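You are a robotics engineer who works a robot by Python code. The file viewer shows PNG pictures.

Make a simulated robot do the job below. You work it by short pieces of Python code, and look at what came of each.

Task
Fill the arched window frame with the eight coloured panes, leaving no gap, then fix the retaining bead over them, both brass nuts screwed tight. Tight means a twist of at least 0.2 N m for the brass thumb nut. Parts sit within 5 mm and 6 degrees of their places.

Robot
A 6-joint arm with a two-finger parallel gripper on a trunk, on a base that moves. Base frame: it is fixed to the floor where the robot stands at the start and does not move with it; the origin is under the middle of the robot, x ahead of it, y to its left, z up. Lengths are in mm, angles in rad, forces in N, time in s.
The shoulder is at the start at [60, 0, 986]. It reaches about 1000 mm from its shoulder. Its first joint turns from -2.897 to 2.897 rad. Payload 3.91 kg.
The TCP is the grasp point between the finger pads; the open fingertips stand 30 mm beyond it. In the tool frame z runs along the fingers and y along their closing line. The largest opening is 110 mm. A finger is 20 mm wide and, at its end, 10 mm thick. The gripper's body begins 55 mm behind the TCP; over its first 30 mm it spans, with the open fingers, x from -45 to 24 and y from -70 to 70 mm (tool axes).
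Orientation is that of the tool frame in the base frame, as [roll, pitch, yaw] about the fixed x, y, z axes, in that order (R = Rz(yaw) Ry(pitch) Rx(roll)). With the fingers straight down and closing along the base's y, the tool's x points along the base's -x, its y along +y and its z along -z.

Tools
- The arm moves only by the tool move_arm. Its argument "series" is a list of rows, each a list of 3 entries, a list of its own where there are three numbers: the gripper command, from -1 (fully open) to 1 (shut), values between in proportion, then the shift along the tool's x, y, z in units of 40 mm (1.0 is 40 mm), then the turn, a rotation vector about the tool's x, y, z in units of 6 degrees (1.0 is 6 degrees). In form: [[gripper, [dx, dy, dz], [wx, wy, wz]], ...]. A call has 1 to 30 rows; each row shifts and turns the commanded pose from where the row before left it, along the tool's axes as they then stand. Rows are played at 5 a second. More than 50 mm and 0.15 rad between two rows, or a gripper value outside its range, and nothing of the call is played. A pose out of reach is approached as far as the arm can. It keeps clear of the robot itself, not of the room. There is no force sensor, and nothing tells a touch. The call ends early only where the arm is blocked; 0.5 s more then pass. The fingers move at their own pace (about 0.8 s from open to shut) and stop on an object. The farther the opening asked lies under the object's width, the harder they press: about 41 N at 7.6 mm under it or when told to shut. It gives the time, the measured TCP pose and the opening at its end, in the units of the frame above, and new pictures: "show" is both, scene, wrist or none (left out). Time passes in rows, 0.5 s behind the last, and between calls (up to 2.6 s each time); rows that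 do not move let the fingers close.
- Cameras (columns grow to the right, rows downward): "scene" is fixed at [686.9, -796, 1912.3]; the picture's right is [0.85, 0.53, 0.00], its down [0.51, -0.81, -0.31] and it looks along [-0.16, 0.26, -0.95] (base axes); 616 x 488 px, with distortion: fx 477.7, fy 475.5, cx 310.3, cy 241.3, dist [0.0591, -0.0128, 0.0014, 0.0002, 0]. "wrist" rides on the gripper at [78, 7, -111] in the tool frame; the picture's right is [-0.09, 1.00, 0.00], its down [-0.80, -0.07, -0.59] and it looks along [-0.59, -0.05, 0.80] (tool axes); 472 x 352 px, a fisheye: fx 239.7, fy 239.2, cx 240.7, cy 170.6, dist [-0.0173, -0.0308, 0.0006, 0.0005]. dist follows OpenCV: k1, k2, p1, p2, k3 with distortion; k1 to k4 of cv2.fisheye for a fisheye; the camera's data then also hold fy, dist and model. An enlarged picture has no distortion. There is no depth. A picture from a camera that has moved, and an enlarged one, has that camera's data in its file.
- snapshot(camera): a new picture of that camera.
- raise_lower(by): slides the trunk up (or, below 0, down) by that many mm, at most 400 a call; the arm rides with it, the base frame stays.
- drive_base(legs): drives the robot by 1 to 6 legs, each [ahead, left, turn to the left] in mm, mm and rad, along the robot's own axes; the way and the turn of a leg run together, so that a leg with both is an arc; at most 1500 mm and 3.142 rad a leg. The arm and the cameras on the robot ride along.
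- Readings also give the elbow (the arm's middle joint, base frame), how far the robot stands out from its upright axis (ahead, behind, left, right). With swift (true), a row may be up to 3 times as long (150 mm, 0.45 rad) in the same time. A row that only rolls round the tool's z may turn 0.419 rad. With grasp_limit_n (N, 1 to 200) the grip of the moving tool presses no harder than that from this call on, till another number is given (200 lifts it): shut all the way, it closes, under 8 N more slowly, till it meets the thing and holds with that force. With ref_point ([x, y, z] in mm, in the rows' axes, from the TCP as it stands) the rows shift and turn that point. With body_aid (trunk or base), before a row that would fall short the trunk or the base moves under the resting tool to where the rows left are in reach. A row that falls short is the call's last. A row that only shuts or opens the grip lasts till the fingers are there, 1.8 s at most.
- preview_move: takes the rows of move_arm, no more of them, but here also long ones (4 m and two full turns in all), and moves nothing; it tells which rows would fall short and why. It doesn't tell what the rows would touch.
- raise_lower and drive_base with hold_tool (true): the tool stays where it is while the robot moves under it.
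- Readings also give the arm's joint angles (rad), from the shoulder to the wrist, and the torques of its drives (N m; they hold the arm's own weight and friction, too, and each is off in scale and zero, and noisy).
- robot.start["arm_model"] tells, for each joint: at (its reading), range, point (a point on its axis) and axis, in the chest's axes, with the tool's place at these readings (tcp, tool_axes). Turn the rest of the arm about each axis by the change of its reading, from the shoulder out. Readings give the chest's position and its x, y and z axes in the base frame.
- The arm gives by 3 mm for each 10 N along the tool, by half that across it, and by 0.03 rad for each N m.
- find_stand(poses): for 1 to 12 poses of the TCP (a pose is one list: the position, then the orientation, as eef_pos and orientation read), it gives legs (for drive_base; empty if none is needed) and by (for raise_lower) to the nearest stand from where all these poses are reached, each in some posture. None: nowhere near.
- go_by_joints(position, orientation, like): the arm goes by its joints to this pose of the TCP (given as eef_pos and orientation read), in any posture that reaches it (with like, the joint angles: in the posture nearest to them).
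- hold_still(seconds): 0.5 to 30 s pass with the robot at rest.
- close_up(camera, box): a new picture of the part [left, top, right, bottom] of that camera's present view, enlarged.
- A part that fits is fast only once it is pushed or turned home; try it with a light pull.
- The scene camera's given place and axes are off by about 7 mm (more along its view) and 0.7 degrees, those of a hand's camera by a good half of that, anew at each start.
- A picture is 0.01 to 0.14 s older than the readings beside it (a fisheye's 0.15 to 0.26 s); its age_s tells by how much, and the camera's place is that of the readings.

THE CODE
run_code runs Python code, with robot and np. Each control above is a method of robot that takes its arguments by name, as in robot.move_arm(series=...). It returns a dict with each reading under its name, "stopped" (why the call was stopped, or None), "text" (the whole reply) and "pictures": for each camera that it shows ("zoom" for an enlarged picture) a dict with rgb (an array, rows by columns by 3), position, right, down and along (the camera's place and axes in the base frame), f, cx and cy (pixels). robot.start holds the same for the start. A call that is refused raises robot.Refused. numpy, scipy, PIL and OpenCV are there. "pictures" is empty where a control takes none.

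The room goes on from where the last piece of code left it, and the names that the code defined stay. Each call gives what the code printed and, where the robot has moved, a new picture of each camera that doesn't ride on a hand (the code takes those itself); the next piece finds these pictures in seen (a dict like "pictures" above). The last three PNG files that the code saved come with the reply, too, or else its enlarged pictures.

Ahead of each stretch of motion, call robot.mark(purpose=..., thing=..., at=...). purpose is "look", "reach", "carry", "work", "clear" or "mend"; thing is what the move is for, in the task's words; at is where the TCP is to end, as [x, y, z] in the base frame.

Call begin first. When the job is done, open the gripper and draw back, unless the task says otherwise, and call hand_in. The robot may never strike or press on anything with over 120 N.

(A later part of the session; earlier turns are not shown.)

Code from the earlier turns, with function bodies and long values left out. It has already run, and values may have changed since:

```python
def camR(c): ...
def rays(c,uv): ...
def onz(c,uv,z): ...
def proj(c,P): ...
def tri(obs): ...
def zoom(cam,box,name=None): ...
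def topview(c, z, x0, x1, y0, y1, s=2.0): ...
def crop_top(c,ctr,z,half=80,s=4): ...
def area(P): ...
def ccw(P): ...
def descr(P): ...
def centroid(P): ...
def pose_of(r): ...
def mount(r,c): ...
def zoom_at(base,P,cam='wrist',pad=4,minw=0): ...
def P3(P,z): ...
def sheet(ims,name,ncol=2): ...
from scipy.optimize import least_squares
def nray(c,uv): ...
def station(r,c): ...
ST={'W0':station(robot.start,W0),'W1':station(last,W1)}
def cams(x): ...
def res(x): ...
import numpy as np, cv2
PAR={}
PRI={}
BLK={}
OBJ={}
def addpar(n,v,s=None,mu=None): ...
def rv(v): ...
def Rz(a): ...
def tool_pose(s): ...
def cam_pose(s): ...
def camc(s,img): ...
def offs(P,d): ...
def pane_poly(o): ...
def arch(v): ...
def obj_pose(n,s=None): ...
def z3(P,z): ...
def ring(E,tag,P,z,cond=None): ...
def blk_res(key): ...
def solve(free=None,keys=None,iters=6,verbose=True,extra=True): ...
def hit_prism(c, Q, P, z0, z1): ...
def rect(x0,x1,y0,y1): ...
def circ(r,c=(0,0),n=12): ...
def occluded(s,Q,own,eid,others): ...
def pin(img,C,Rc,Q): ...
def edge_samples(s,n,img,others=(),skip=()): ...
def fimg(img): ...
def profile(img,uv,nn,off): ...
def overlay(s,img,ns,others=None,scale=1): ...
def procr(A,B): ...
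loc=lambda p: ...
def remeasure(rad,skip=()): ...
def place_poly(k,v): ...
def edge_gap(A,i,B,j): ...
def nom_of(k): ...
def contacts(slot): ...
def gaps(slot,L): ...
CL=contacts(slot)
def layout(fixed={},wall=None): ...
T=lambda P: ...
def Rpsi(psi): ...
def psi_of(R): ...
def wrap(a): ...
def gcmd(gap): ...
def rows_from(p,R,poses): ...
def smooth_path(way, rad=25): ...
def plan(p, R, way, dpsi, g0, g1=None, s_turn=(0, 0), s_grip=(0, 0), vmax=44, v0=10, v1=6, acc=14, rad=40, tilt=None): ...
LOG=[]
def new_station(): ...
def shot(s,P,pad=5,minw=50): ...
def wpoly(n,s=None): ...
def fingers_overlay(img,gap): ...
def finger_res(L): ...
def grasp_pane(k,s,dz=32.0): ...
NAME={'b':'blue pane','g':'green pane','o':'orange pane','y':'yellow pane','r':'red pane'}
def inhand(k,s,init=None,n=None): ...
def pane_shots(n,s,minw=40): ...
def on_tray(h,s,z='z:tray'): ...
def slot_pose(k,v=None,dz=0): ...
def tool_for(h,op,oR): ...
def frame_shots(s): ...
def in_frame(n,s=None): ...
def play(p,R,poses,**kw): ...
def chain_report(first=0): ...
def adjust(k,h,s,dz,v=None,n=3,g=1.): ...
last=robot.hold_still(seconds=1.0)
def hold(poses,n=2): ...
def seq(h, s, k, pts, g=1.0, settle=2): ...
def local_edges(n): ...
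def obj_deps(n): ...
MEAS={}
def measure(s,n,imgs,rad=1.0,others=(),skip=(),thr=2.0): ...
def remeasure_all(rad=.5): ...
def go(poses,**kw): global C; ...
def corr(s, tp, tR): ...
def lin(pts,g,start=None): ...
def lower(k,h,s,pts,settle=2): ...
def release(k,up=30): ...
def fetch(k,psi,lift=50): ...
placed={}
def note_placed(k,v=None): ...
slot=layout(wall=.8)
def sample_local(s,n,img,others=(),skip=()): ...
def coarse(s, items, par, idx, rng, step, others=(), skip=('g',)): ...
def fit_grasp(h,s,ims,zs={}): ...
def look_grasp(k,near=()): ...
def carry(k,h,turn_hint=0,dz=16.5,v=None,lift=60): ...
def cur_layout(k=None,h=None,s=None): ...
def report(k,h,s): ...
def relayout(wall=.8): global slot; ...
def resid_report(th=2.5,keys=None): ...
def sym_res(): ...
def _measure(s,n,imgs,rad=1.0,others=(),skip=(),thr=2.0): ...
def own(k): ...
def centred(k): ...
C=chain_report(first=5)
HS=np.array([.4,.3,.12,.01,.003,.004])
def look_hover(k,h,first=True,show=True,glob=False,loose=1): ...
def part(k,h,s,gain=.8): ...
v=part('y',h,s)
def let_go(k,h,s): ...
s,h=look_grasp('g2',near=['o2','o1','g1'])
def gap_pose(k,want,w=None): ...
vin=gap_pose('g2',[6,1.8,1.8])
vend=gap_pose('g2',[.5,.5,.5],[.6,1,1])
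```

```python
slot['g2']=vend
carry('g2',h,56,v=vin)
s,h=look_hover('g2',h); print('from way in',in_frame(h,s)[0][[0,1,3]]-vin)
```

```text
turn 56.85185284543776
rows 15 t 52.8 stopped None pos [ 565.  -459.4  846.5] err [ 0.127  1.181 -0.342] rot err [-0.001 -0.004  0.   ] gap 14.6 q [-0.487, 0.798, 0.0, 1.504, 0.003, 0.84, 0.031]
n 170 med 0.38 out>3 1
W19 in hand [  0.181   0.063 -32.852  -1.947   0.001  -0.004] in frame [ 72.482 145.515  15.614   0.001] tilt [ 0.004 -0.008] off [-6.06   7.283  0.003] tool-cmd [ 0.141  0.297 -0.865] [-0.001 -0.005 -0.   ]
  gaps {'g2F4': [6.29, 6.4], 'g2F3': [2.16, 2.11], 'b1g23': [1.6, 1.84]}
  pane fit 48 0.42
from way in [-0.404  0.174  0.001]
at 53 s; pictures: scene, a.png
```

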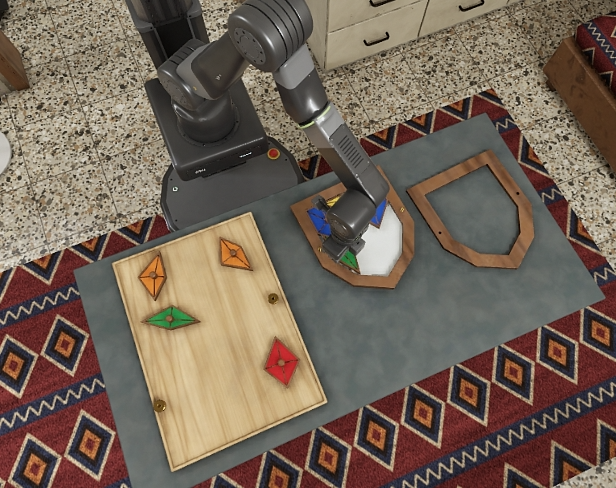

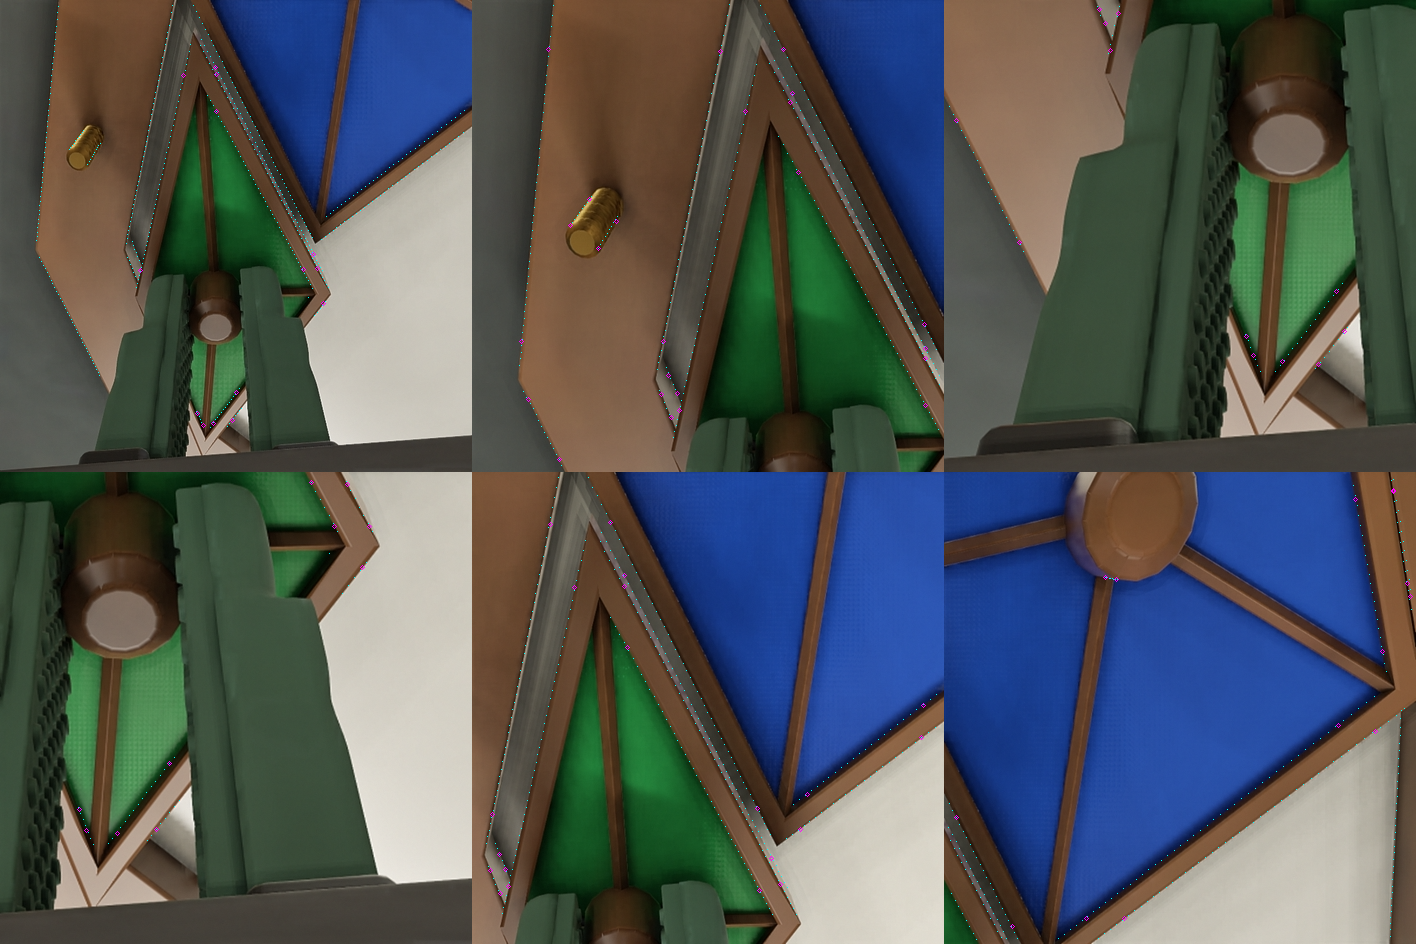

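```python
lower('g2',h,s,[(vin,9,2),(vin,2,1),((vin+vend)/2,1,1),(vend,0,2)])
s,h=look_hover('g2',h)
```

```text
rows 8 t 54.5 stopped None pos [ 557.2 -461.1  832.7] err [1.387 0.977 1.471] rot err [-0.002 -0.001  0.008] gap 14.5 q [-0.483, 0.813, 0.0, 1.529, 0.002, 0.812, 0.026]
n 126 med 0.52 out>3 12
W20 in hand [  0.415  -0.113 -32.749  -1.942   0.003  -0.006] in frame [ 78.303 139.052   2.053   0.008] tilt [0.002 0.002] off [-0.239  0.82   0.011] tool-cmd [0.872 0.256 1.086] [-0.    -0.002  0.006]
  gaps {'g2F4': [0.52, 0.11], 'g2F3': [1.0, 0.42], 'b1g23': [0.85, 1.67]}
  pane fit 26 0.71
at 55 s; pictures: scene, a.png
```

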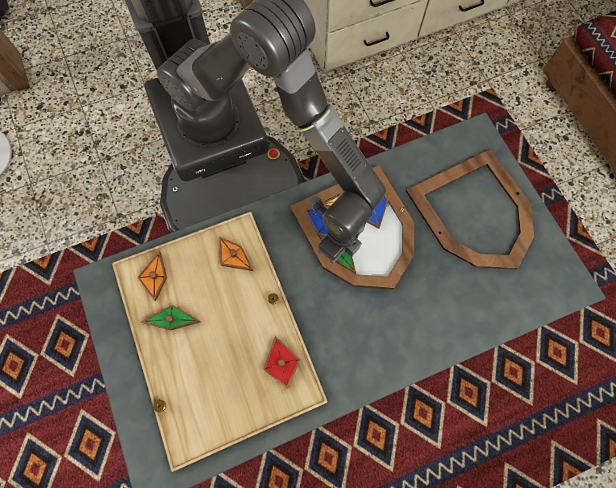

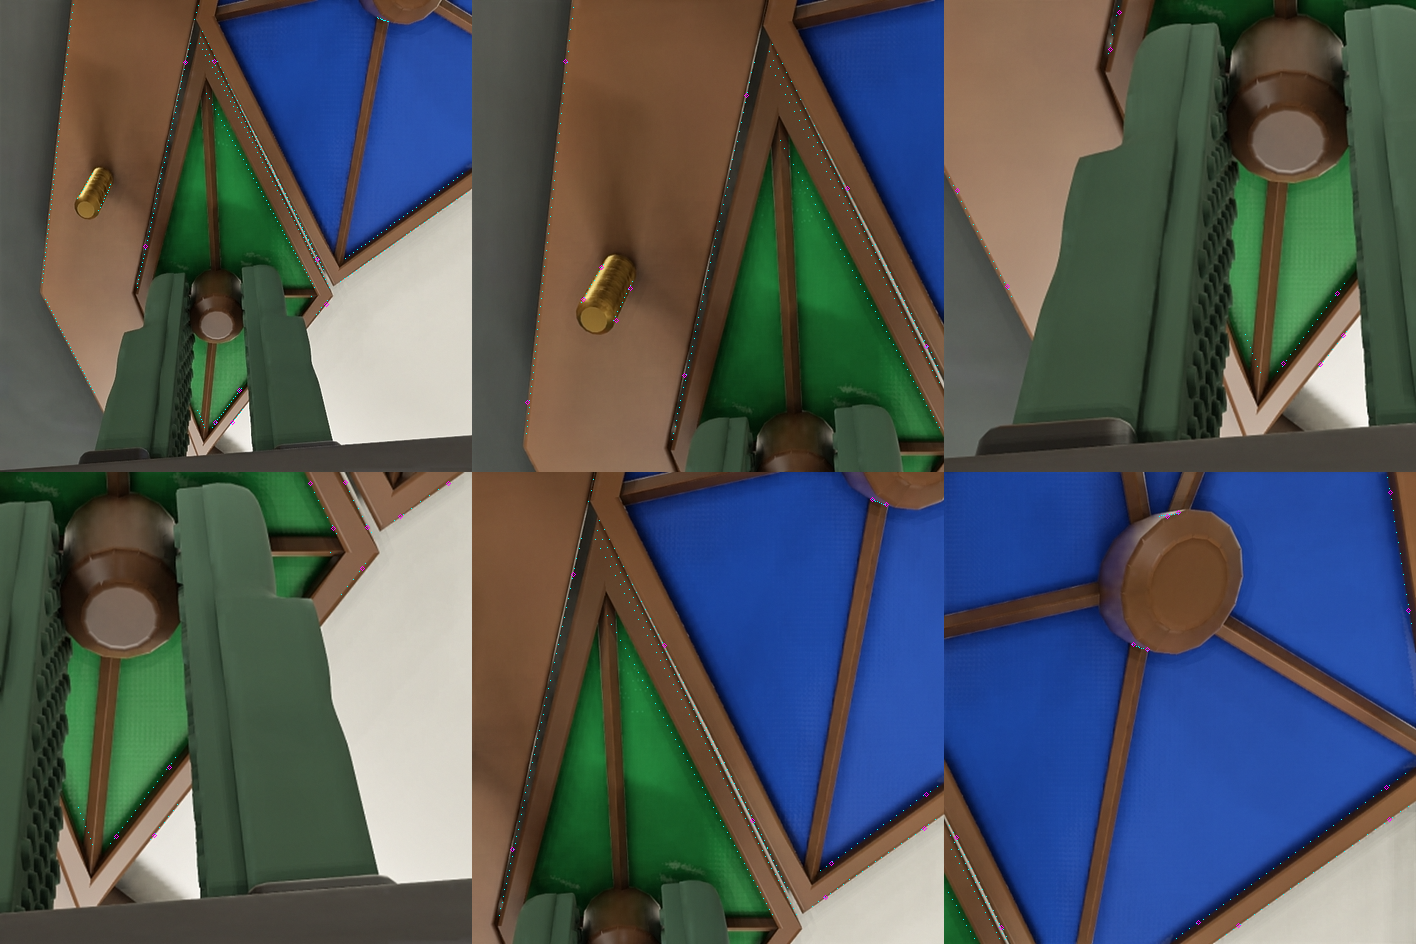

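```python
I=ST[s]['imgs']; ims=I[:5]; oth=['F',h]+list(placed.values())
print([(i['f'],i['cx'],i['cy']) for i in (ST['W19']['imgs'][0],I[0],ST['W19']['imgs'][1],I[1])])
PAR['po:'+h][:]=PRI['po:'+h][0]
print(coarse(s,[(h,ims[0]),(h,ims[1])],'po:'+h,[0,1,3,5],[.5,.25,.03,.02],[.25,.25,.005,.01],others=oth,skip=('b',)))
for rad in (.6,.5): measure(s,h,ims,rad,others=oth,skip=('k','b')); solve(free=['po:'+h,'st:'+s])
report('g2',h,s)
sheet([overlay('W19',ST['W19']['imgs'][1],['g2@W19'],scale=1.7),overlay(s,I[1],oth,scale=1.7)],'a.png')
```

```text
[(549.9, 219.8, 361.7), (553.9, 221.1, 360.9), (844.5, 329.3, 551.8), (854.1, 330.3, 552.7)]
[ 0.5   0.25 -0.02 -0.02]
n 140 med 0.53 out>3 13
n 140 med 0.47 out>3 10
W20 in hand [  1.06    0.425 -32.818  -1.967  -0.001  -0.013] in frame [ 77.564 139.451   1.978  -0.016] tilt [ 0.001 -0.006] off [-0.978  1.22  -0.014] tool-cmd [0.872 0.256 1.086] [-0.    -0.002  0.006]
  gaps {'g2F4': [1.1, 2.44], 'g2F3': [-0.19, 1.01], 'b1g23': [0.99, -0.12]}
at 55 s; pictures: a.png
```

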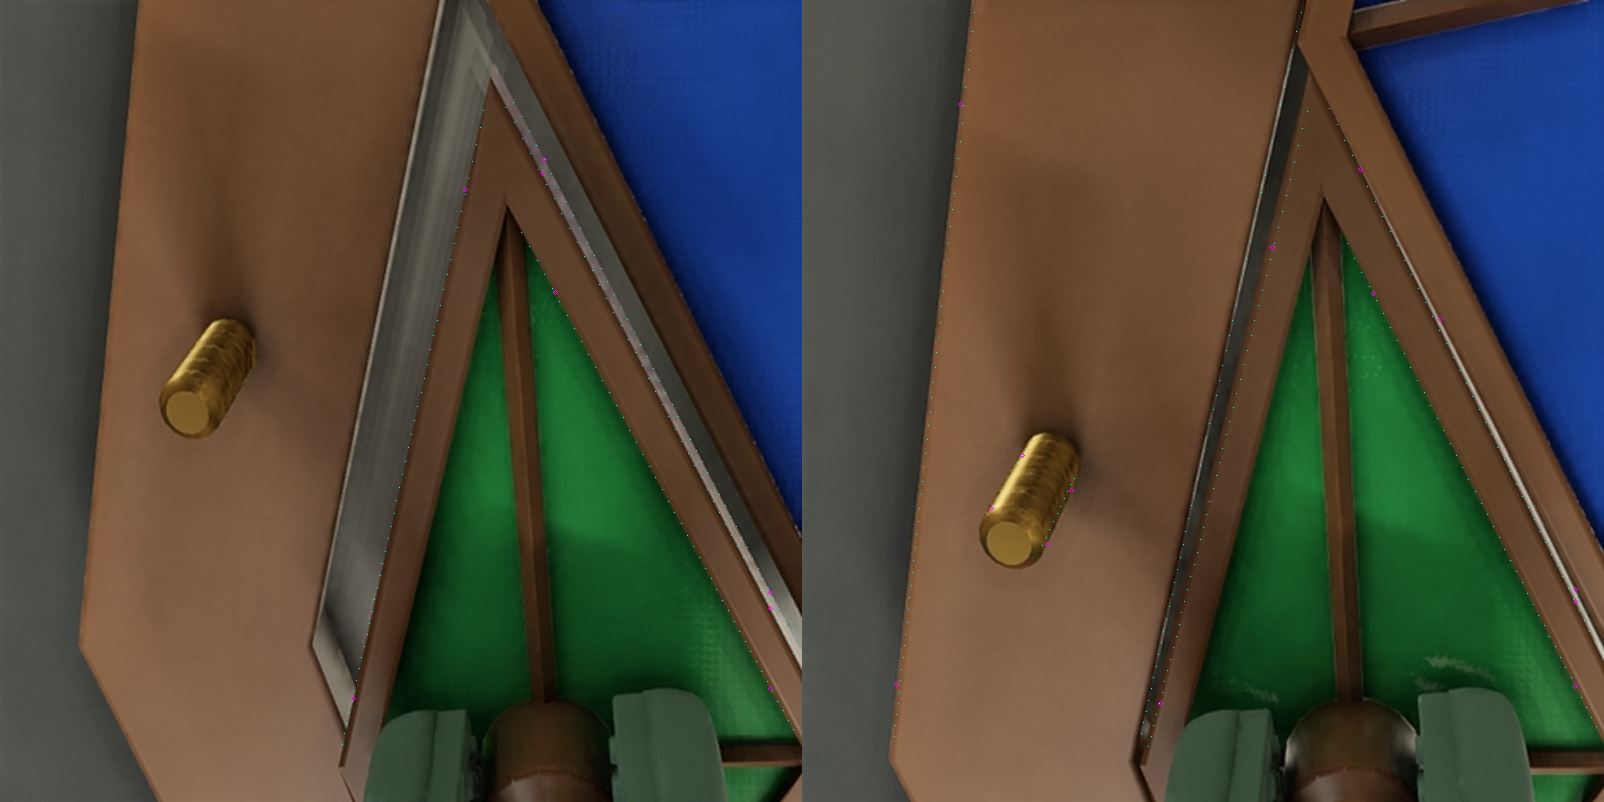

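```python
cur=in_frame(h,s)[0]; p,R=tool_pose(s)
robot.mark(purpose='carry',thing='green pane',at=(p-[0,0,2]).tolist())
go(hold(lin([(C[0]-[0,0,1.8],Rz(.012)@C[1],2)],1.),2))
def look_hover(k,h,first=True,show=True,glob=False,loose=1):
    s=new_station(); others=list(placed.values())
    if first:
        h0=h; h=inhand(k,s,PAR['po:'+h0].copy()); PRI['po:'+h]=(PAR['po:'+h].copy(),HS*loose)
    ims=pane_shots(h,s); fi=frame_shots(s); oth=['F',h]+others
    d=coarse(s,[(o,i) for i in fi for o in ['F']+others],'st:'+s,[0,1,2],[1.5,1.5,1.5],[.5,.5,.5],others=oth)
    if first: print('  slip',coarse(s,[(h,i) for i in ims],'po:'+h,[0,1,3],[.75,.5,.03],[.25,.25,.005],others=oth,skip=('b',)))
    for rad in (.9,.6,.5):
        measure(s,h,ims,min(rad,.7),others=oth,skip=('k',)); measure(s,'F',fi+ims[1:],rad,others=oth)
        for o in others: measure(s,o,fi+ims[1:],min(rad,.7),others=oth,skip=('b',))
        sd=solve(free=['po:'+h,'st:'+s],verbose=rad==.5)
    if glob: solve()
    report(k,h,s); r=blk_res((s,h)); print('  pane fit',len(r),np.median(abs(r)).round(2))
    if show: sheet([overlay(s,i,oth) for i in (ims+fi[3:])[:6]],'a.png',3)
    return s,h
s,h=look_hover('g2',h,loose=2); print(last['joint torques'],LOG[-2][1]['joint torques'],LOG[-3][1]['joint torques'])
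```

```text
rows 4 t 55.4 stopped None pos [ 555.8 -461.4  830.3] err [-0.013  0.677  0.871] rot err [ 0.001  0.006 -0.005] gap 14.5 q [-0.482, 0.817, 0.0, 1.525, 0.002, 0.815, 0.024]
  slip [-0.5  -0.25  0.  ]
n 138 med 0.42 out>3 0
W21 in hand [  0.373   0.138 -32.843  -1.964   0.002  -0.023] in frame [ 78.109 138.363   0.469  -0.01 ] tilt [ 0.006 -0.009] off [-0.433  0.131 -0.008] tool-cmd [0.548 0.47  1.397] [ 0.001  0.003 -0.004]
  gaps {'g2F4': [0.59, 1.53], 'g2F3': [0.28, 1.07], 'b1g23': [0.52, -0.15]}
  pane fit 42 0.4
[-0.41, -28.78, 0.35, -2.16, -0.18, 0.48, 0.01] [-1.06, -30.78, -0.07, -2.72, -0.41, 0.25, 0.08] [-0.19, -32.21, 0.25, -4.76, -0.71, 0.01, 0.07]
at 55 s; pictures: scene, a.png
```

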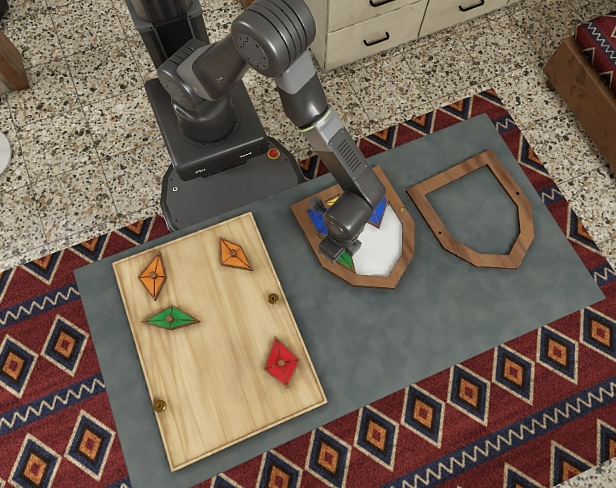

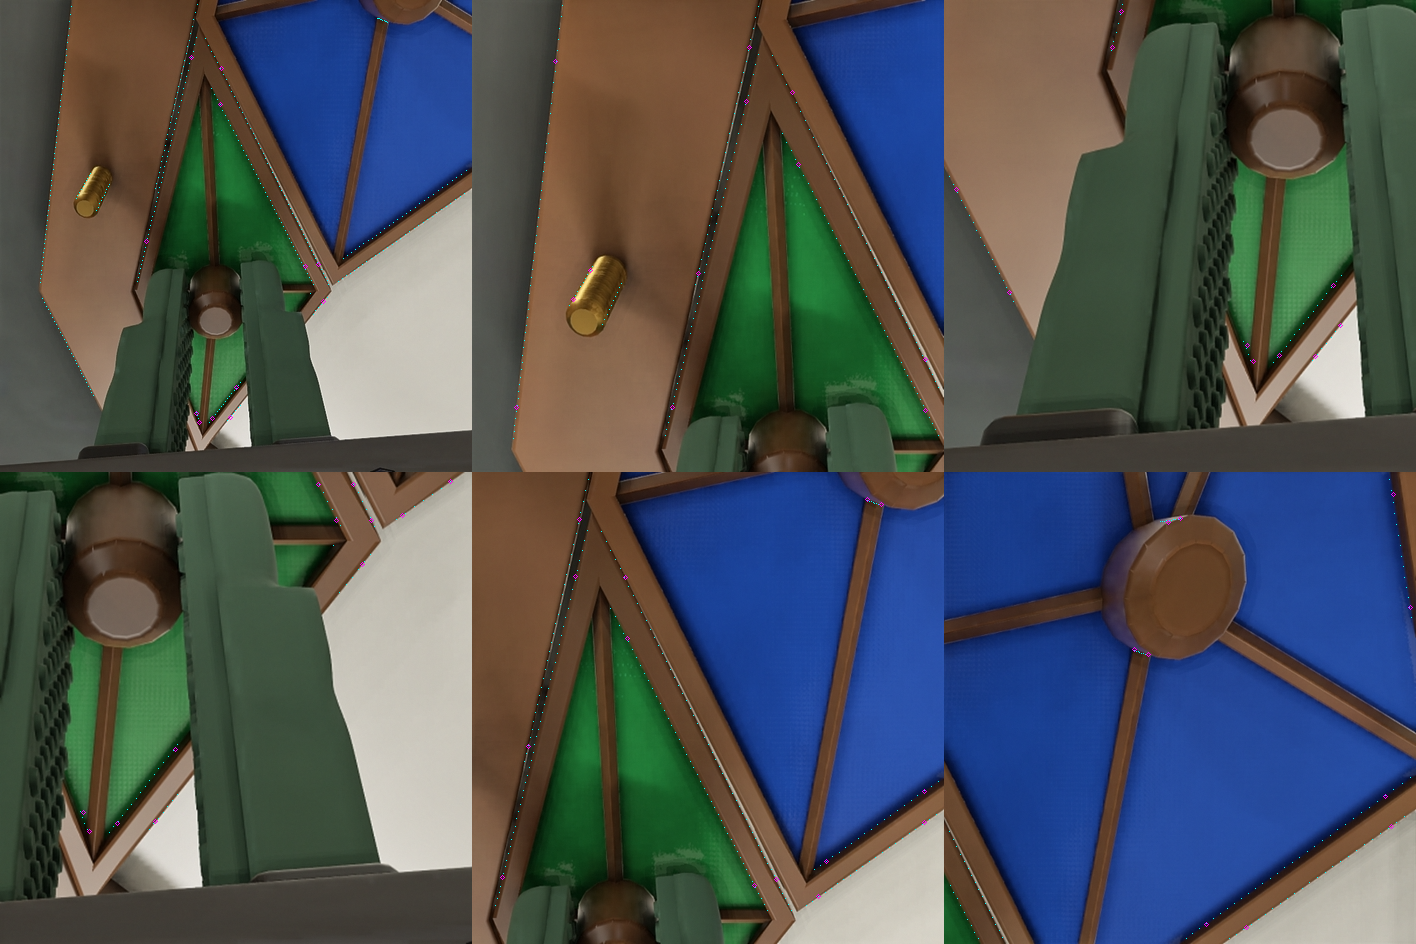

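```python
BLK.pop(('W20','g2@W20')); MEAS.pop(('W20','g2@W20'))
s=let_go('g2',h,s)
def gap_report():
    G=gaps(cur_layout(),CL); print({c[0]+c[2]+str(c[3]):g.round(2).tolist() for c,g in zip(CL,G)})
gap_report()
fetch('g1',-60)
s,h=look_grasp('g1',near=['o1'])
```

```text
rows 1 t 56.2 stopped None pos [ 554.4 -461.3  829.4] err [-1.413  0.777 -0.029] rot err [ 0.001  0.006 -0.004] gap 34.0 q [-0.482, 0.82, 0.0, 1.527, 0.002, 0.81, 0.023]
n 160 med 0.5 out>3 8
free height (array([ 78.299, 137.973,  -0.244,  -0.009]), array([ 0.   , -0.001]))
n 3574 med 0.39 out>3 15
g2 rests at [ 78.285 137.823   0.205  -0.011] was [ 78.109 138.363  -0.01 ]
{'o1o20': [1.28, 1.38], 'o1r1': [1.16, 1.92], 'o1F2': [0.78, 0.79], 'g2o10': [0.93, 1.4], 'g2F4': [0.5, 1.23], 'g2F3': [0.58, 1.22], 'o2r2': [1.87, 1.24], 'o2F1': [0.78, 0.79], 'g1o22': [1.0, 1.31], 'g1F0': [0.73, 0.8], 'g1F6': [0.81, 0.78], 'b1g23': [0.28, -0.26], 'b1y1': [0.15, 0.46], 'b1r0': [1.38, 1.34], 'b1F5': [0.26, 0.27], 'b1F4': [0.41, 0.44], 'b2g12': [0.87, 0.41], 'b2y2': [1.29, 1.41], 'b2r3': [1.37, 1.28], 'b2F6': [0.75, 0.52], 'b2F5': [0.76, 0.64], 'yF5': [2.03, 1.58]}
rows 19 t 60.6 stopped None pos [ 310.3 -811.3  828.6] err [ 0.198  2.003 -1.351] rot err [ 0.004  0.001 -0.001] gap 14.6 q [0.368, 0.866, 0.0, 1.426, -0.003, 0.857, 0.07]
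n 91 med 0.26 out>3 0
W23 coarse [-0.5  0.5 -1.   0. ] expected [  1.355   0.    -31.094  -0.23    0.     -0.003] in hand [  0.727   0.788 -31.859  -0.229   0.001  -0.001] tool-cmd [-0.187  0.738 -0.8  ]
at 61 s; pictures: scene, b.png, a.png
```

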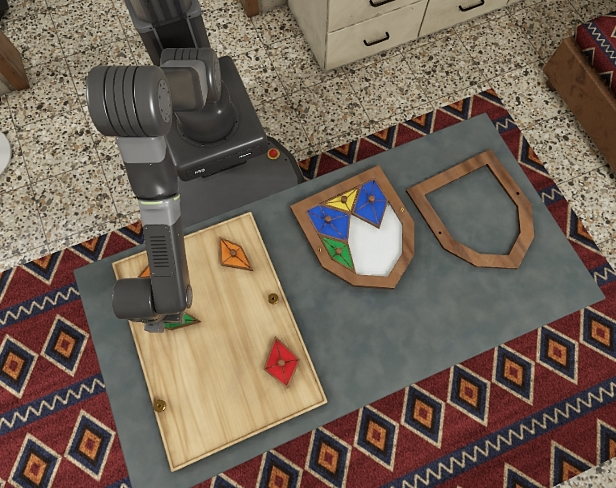

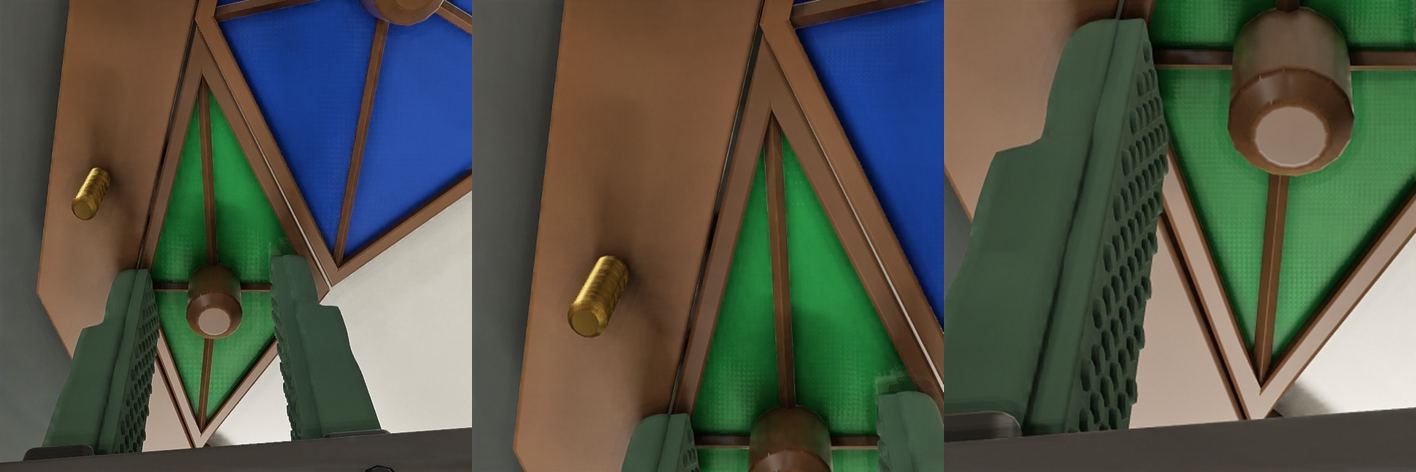

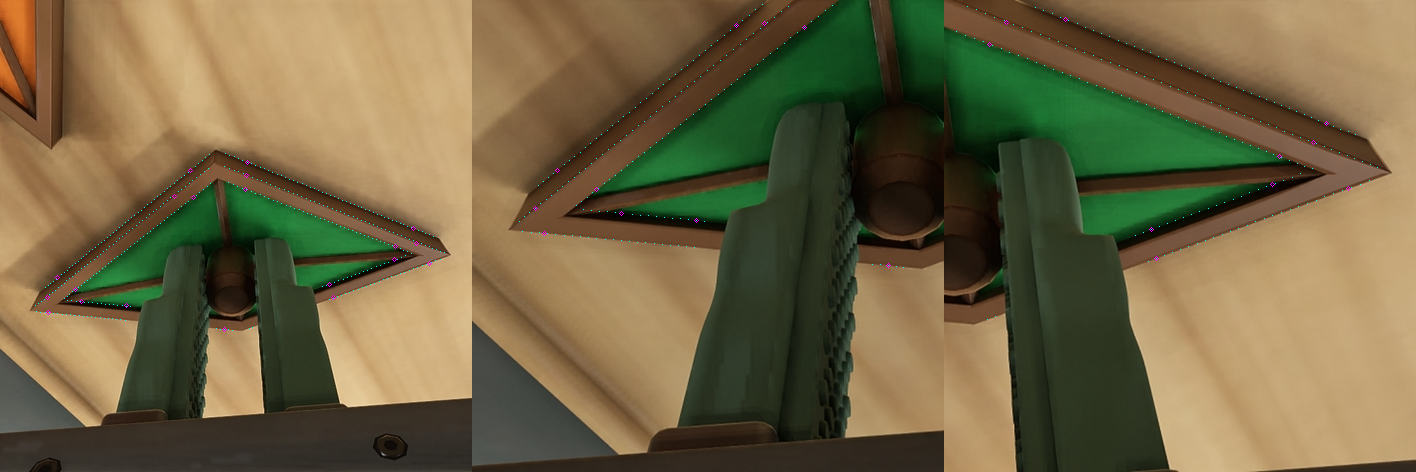

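```python
solve(iters=3); relayout()
vin=gap_pose('g1',[1.8,6,1.8]); vend=gap_pose('g1',[.5,.7,.5],[1,.6,1]); slot['g1']=vend
carry('g1',h,100,v=vin)
s,h=look_hover('g1',h,loose=1.5); print('from way in',in_frame(h,s)[0][[0,1,3]]-vin)
```

```text
n 3665 med 0.39 out>3 14
['g1F0', 'g1F6', 'b2g12'] [5.18  6.571 0.002] [1.791 1.718 6.081 5.951 1.931 1.604]
['g1F0', 'g1F6', 'b2g12'] [-0.274 -0.308  0.004] [0.695 0.443 0.785 0.479 0.616 0.484]
turn 100.73024029838808
rows 20 t 64.7 stopped None pos [ 638.2 -335.5  844.7] err [-0.731  0.746 -1.116] rot err [ 0.005 -0.001 -0.002] gap 14.6 q [-0.719, 0.892, 0.0, 1.304, 0.007, 0.948, -0.604]
  slip [0. 0. 0.]
n 232 med 0.4 out>3 2
W24 in hand [  0.687   0.787 -31.836  -0.228   0.008   0.003] in frame [-73.342 143.977  15.233   2.589] tilt [0.004 0.01 ] off [ 4.83   6.068 -0.003] tool-cmd [-0.328  0.757 -1.276] [ 0.005 -0.001 -0.003]
  gaps {'g1F0': [1.67, 1.65], 'g1F6': [5.41, 5.33], 'b2g12': [1.83, 1.45]}
  pane fit 62 0.49
from way in [-0.624 -0.811 -0.001]
at 65 s; pictures: scene, a.png
```

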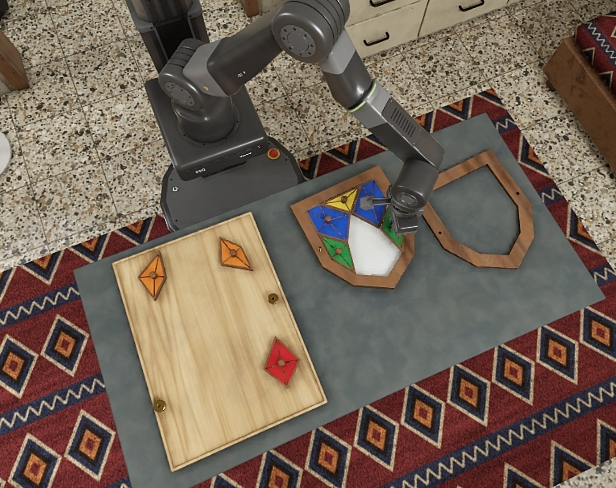

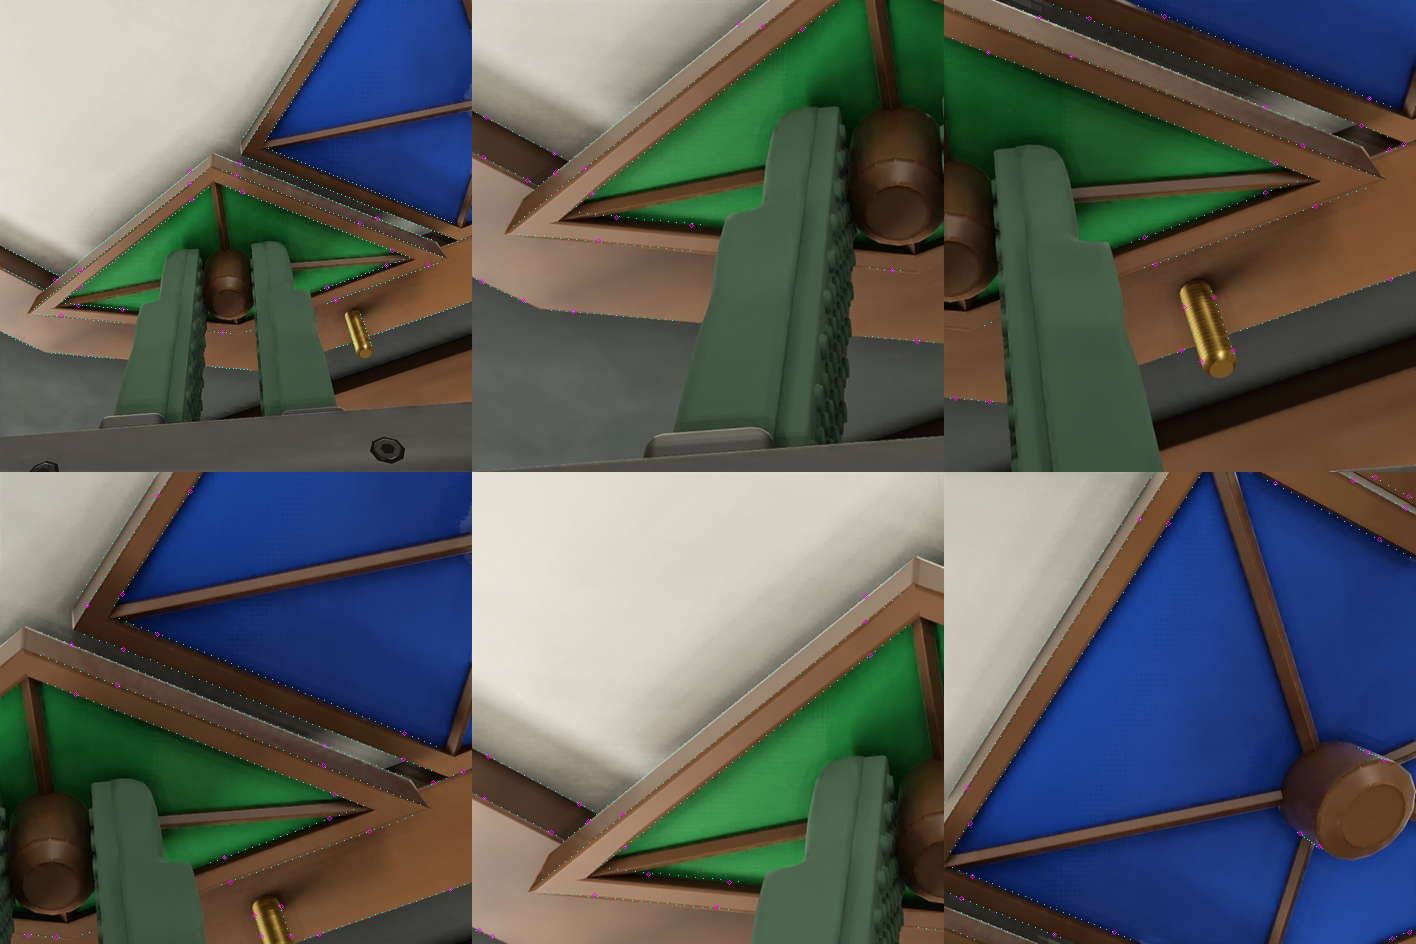

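```python
EM=np.array([.5,.6,1.0])
def corr(s,tp,tR,beta=0.):
    p,R=tool_pose(s); e=p-C[0]; e=e+np.array([beta,beta,min(1,1.5*beta)])*(EM-e)
    return tp-e, tR@R.T@C[1]
def lower(k,h,s,pts,settle=2,beta=.65):
    robot.mark(purpose='carry',thing=NAME[k[0]],at=tool_for(h,*slot_pose(k))[0].tolist())
    return go(hold(lin([(*corr(s,*tool_for(h,*slot_pose(k,v,dz)),beta),n) for v,dz,n in pts],1.),settle))
lower('g1',h,s,[(vin,9,2),(vin,2,1),((vin+vend)/2,1,1),(vend+(vin-vend)*.06,.2,2)])
s,h=look_hover('g1',h,loose=2); print(last['joint torques'],LOG[-2][1]['joint torques'])
```

```text
rows 8 t 66.4 stopped None pos [ 636.5 -329.2  829.3] err [ 0.85  -0.098  0.728] rot err [-0.     0.006  0.005] gap 14.6 q [-0.737, 0.915, 0.0, 1.319, -0.009, 0.911, -0.588]
  slip [ 0.25 -0.5  -0.02]
n 198 med 0.39 out>3 1
W25 in hand [  0.854   0.646 -31.519  -0.251  -0.     -0.023] in frame [-77.597 139.612   0.484   2.576] tilt [ 0.015 -0.013] off [ 0.575  1.703 -0.016] tool-cmd [ 1.182 -0.066  0.915] [-0.     0.005  0.005]
  gaps {'g1F0': [0.21, 1.15], 'g1F6': [0.31, 1.18], 'b2g12': [2.49, 1.05]}
  pane fit 56 0.44
[-1.86, -33.07, -0.15, -3.42, 0.11, -0.11, 0.02] [-0.61, -35.23, 0.05, -5.33, -0.7, 0.03, -0.02]
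at 66 s; pictures: scene, a.png
```

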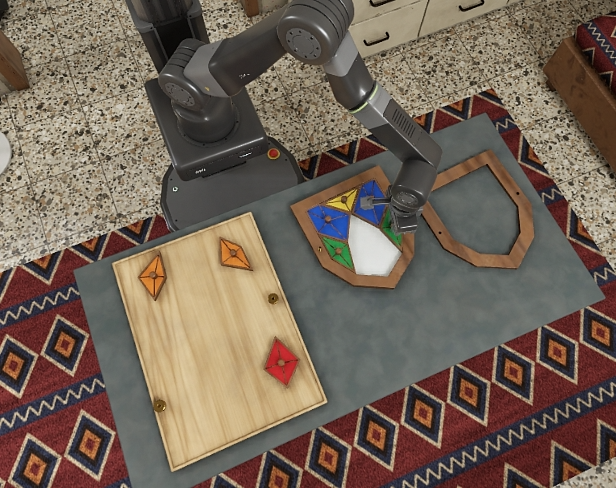

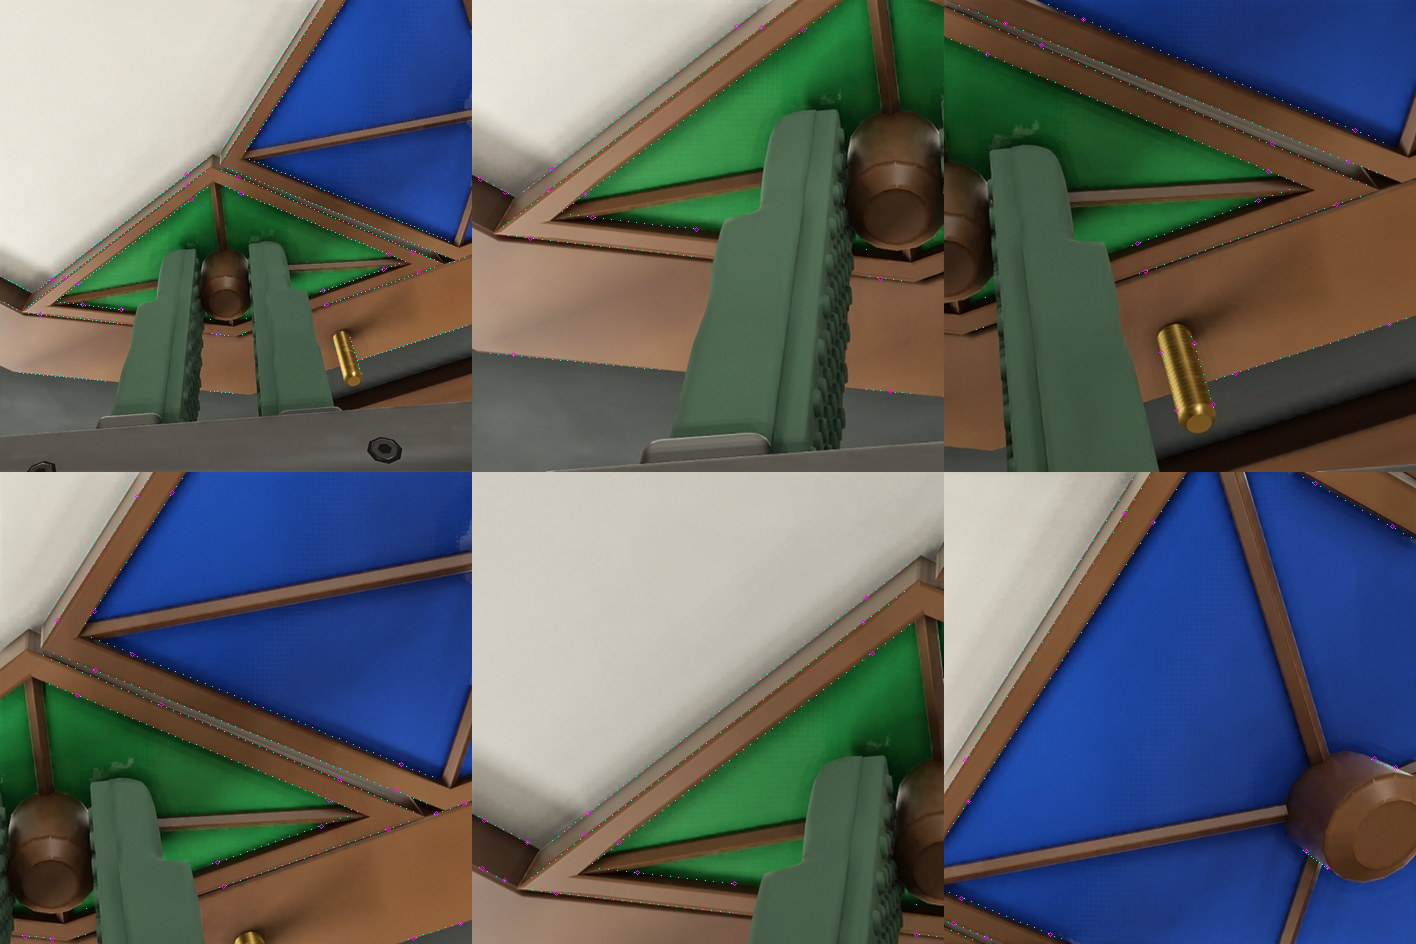

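```python
fp,fR=obj_pose('F')
robot.mark(purpose='carry',thing='green pane',at=tool_for(h,*slot_pose('g1'))[0].tolist())
go(hold(lin([(C[0]+fR@[-.1,-.3,1.3],Rz(.004)@C[1],1),(C[0]+fR@[-.3,-1.1,1.3],Rz(.012)@C[1],2)],1.),2))
s,h=look_hover('g1',h,loose=2); print(last['joint torques'])
```

```text
rows 5 t 67.5 stopped None pos [ 635.6 -326.4  830. ] err [0.741 1.881 0.128] rot err [-0.006 -0.     0.003] gap 14.6 q [-0.74, 0.909, 0.0, 1.328, -0.016, 0.901, -0.592]
  slip [0. 0. 0.]
n 190 med 0.41 out>3 2
W26 in hand [  0.94    0.662 -31.683  -0.251  -0.002  -0.027] in frame [-78.329 137.937   0.786   2.585] tilt [ 0.017 -0.023] off [-0.157  0.029 -0.007] tool-cmd [0.692 0.66  0.082] [-0.005 -0.     0.001]
  gaps {'g1F0': [0.5, 0.79], 'g1F6': [0.15, 0.38], 'b2g12': [1.21, 0.49]}
  pane fit 56 0.38
[-0.86, -35.48, 0.09, -5.06, -0.07, -0.09, 0.01]
at 68 s; pictures: scene, a.png
```

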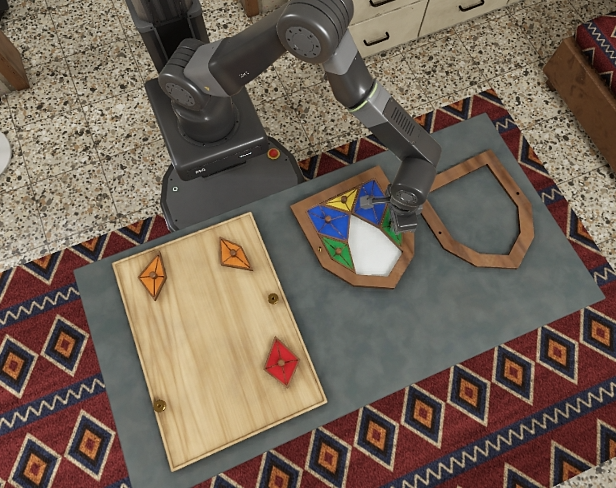

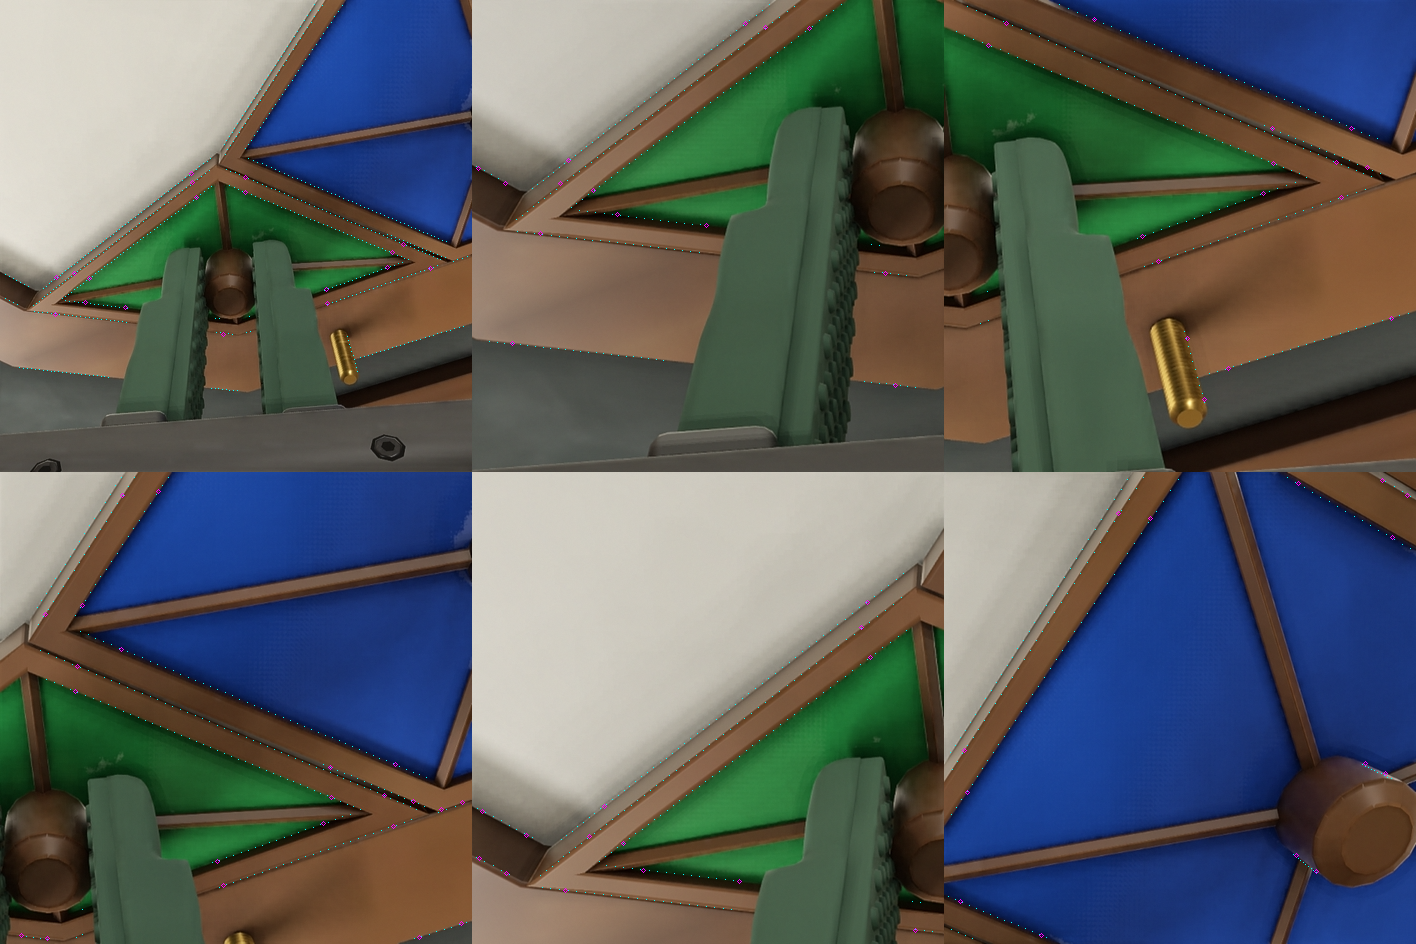

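```python
s=let_go('g1',h,s); gap_report()
fetch('o2',-35)
s,h=look_grasp('o2',near=['o1'])
```

```text
rows 1 t 68.5 stopped None pos [ 637.6 -325.3  829.8] err [ 2.741  2.981 -0.072] rot err [0.003 0.004 0.005] gap 33.5 q [-0.738, 0.911, 0.0, 1.323, -0.005, 0.908, -0.599]
n 184 med 0.4 out>3 0
free height (array([-78.449, 137.336,   0.097,   2.588]), array([0.001, 0.001]))
n 4469 med 0.38 out>3 22
g1 rests at [-78.578 137.634   0.218   2.591] was [-78.329 137.937   2.585]
{'o1o20': [1.62, 1.6], 'o1r1': [1.19, 1.94], 'o1F2': [0.79, 0.79], 'g2o10': [1.11, 1.65], 'g2F4': [0.5, 1.23], 'g2F3': [0.57, 1.19], 'o2r2': [1.95, 1.43], 'o2F1': [0.79, 0.79], 'g1o22': [1.25, 1.57], 'g1F0': [0.76, 0.89], 'g1F6': [0.21, 0.24], 'b1g23': [0.36, -0.23], 'b1y1': [0.16, 0.44], 'b1r0': [1.47, 1.51], 'b1F5': [0.28, 0.28], 'b1F4': [0.4, 0.42], 'b2g12': [0.6, 0.08], 'b2y2': [1.3, 1.4], 'b2r3': [1.43, 1.3], 'b2F6': [0.75, 0.47], 'b2F5': [0.75, 0.6], 'yF5': [2.03, 1.56]}
rows 18 t 72.7 stopped None pos [ 341.4 -603.   830.5] err [0.274 1.284 0.6  ] rot err [-0.001 -0.002  0.002] gap 14.7 q [-0.002, 0.654, 0.0, 1.906, 0.0, 0.583, -0.002]
n 85 med 0.53 out>3 1
W28 coarse [ 1.  -0.5  0.   0. ] expected [  0.986   0.    -33.428   2.319  -0.      0.002] in hand [  1.951  -0.399 -33.178   2.318   0.008   0.008] tool-cmd [-0.683  1.311  0.645]
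at 73 s; pictures: scene, b.png, a.png
```

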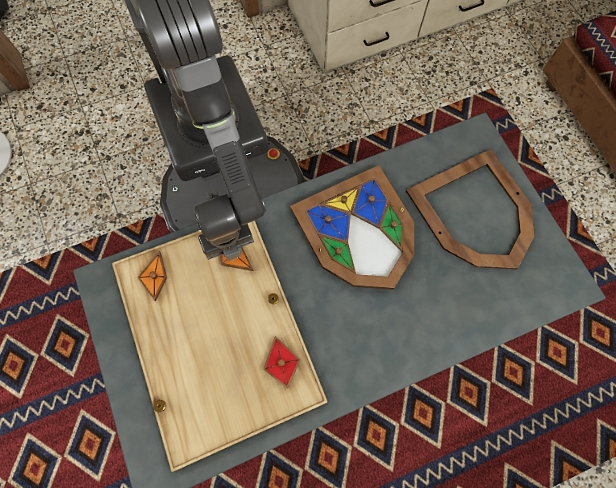

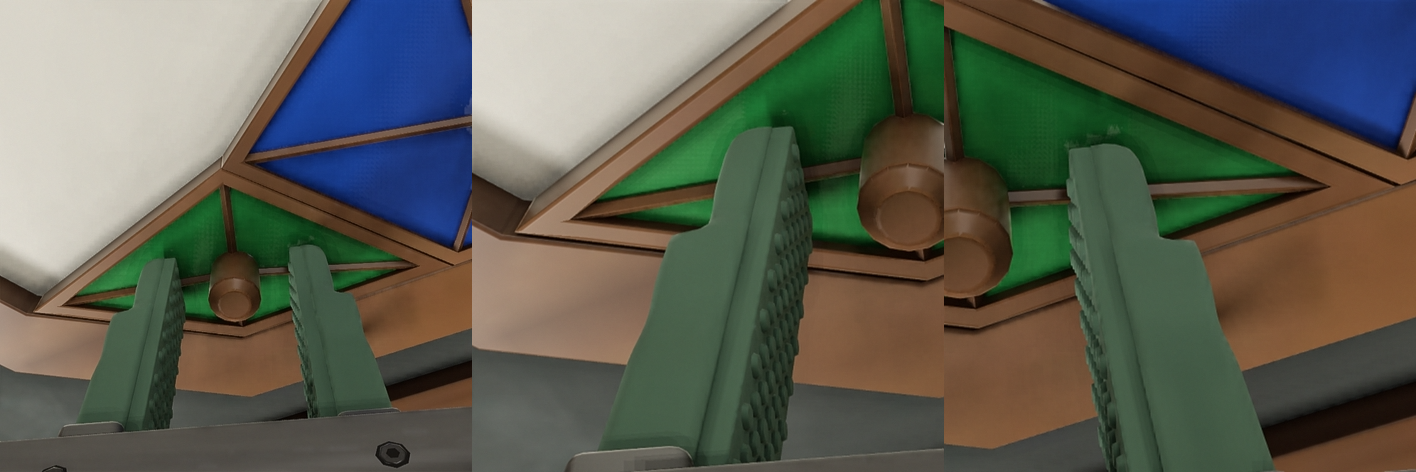

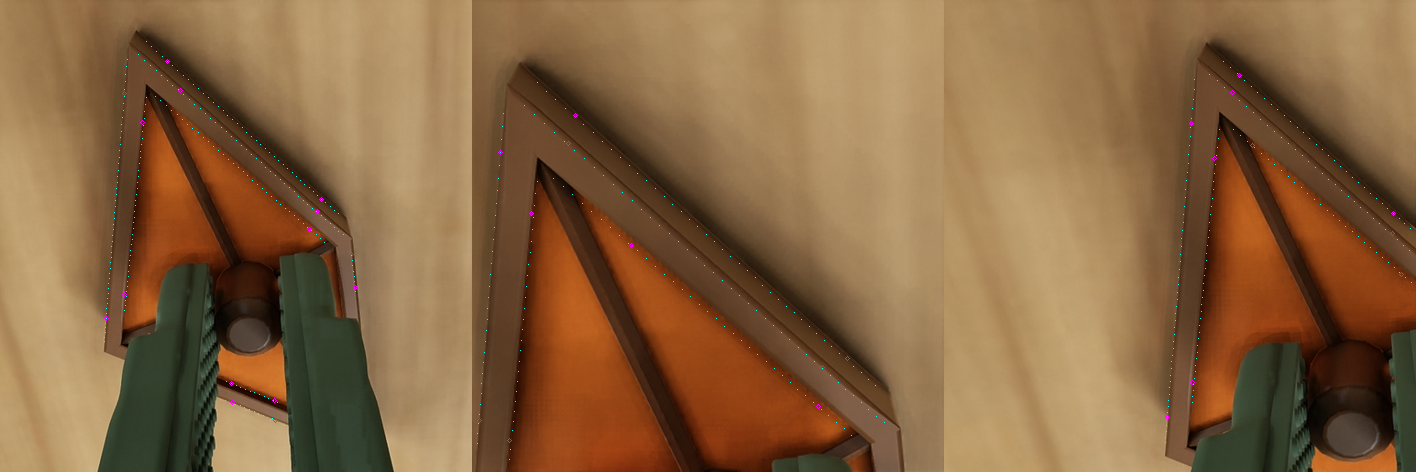

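```python
I=ST[s]['imgs']; im=I[1]['rgb']; a=overlay(s,I[1],[h],scale=2)
f=cv2.GaussianBlur(im.astype(np.float32),(0,0),.8)+8; ch=np.log(f/f.mean(2,keepdims=True))
b=cv2.resize(np.clip(128+ch*110,0,255).astype(np.uint8),None,fx=2,fy=2)
sheet([np.clip(a*1.5,0,255).astype(np.uint8),b],'a.png')
```

```text
at 73 s; pictures: a.png
```

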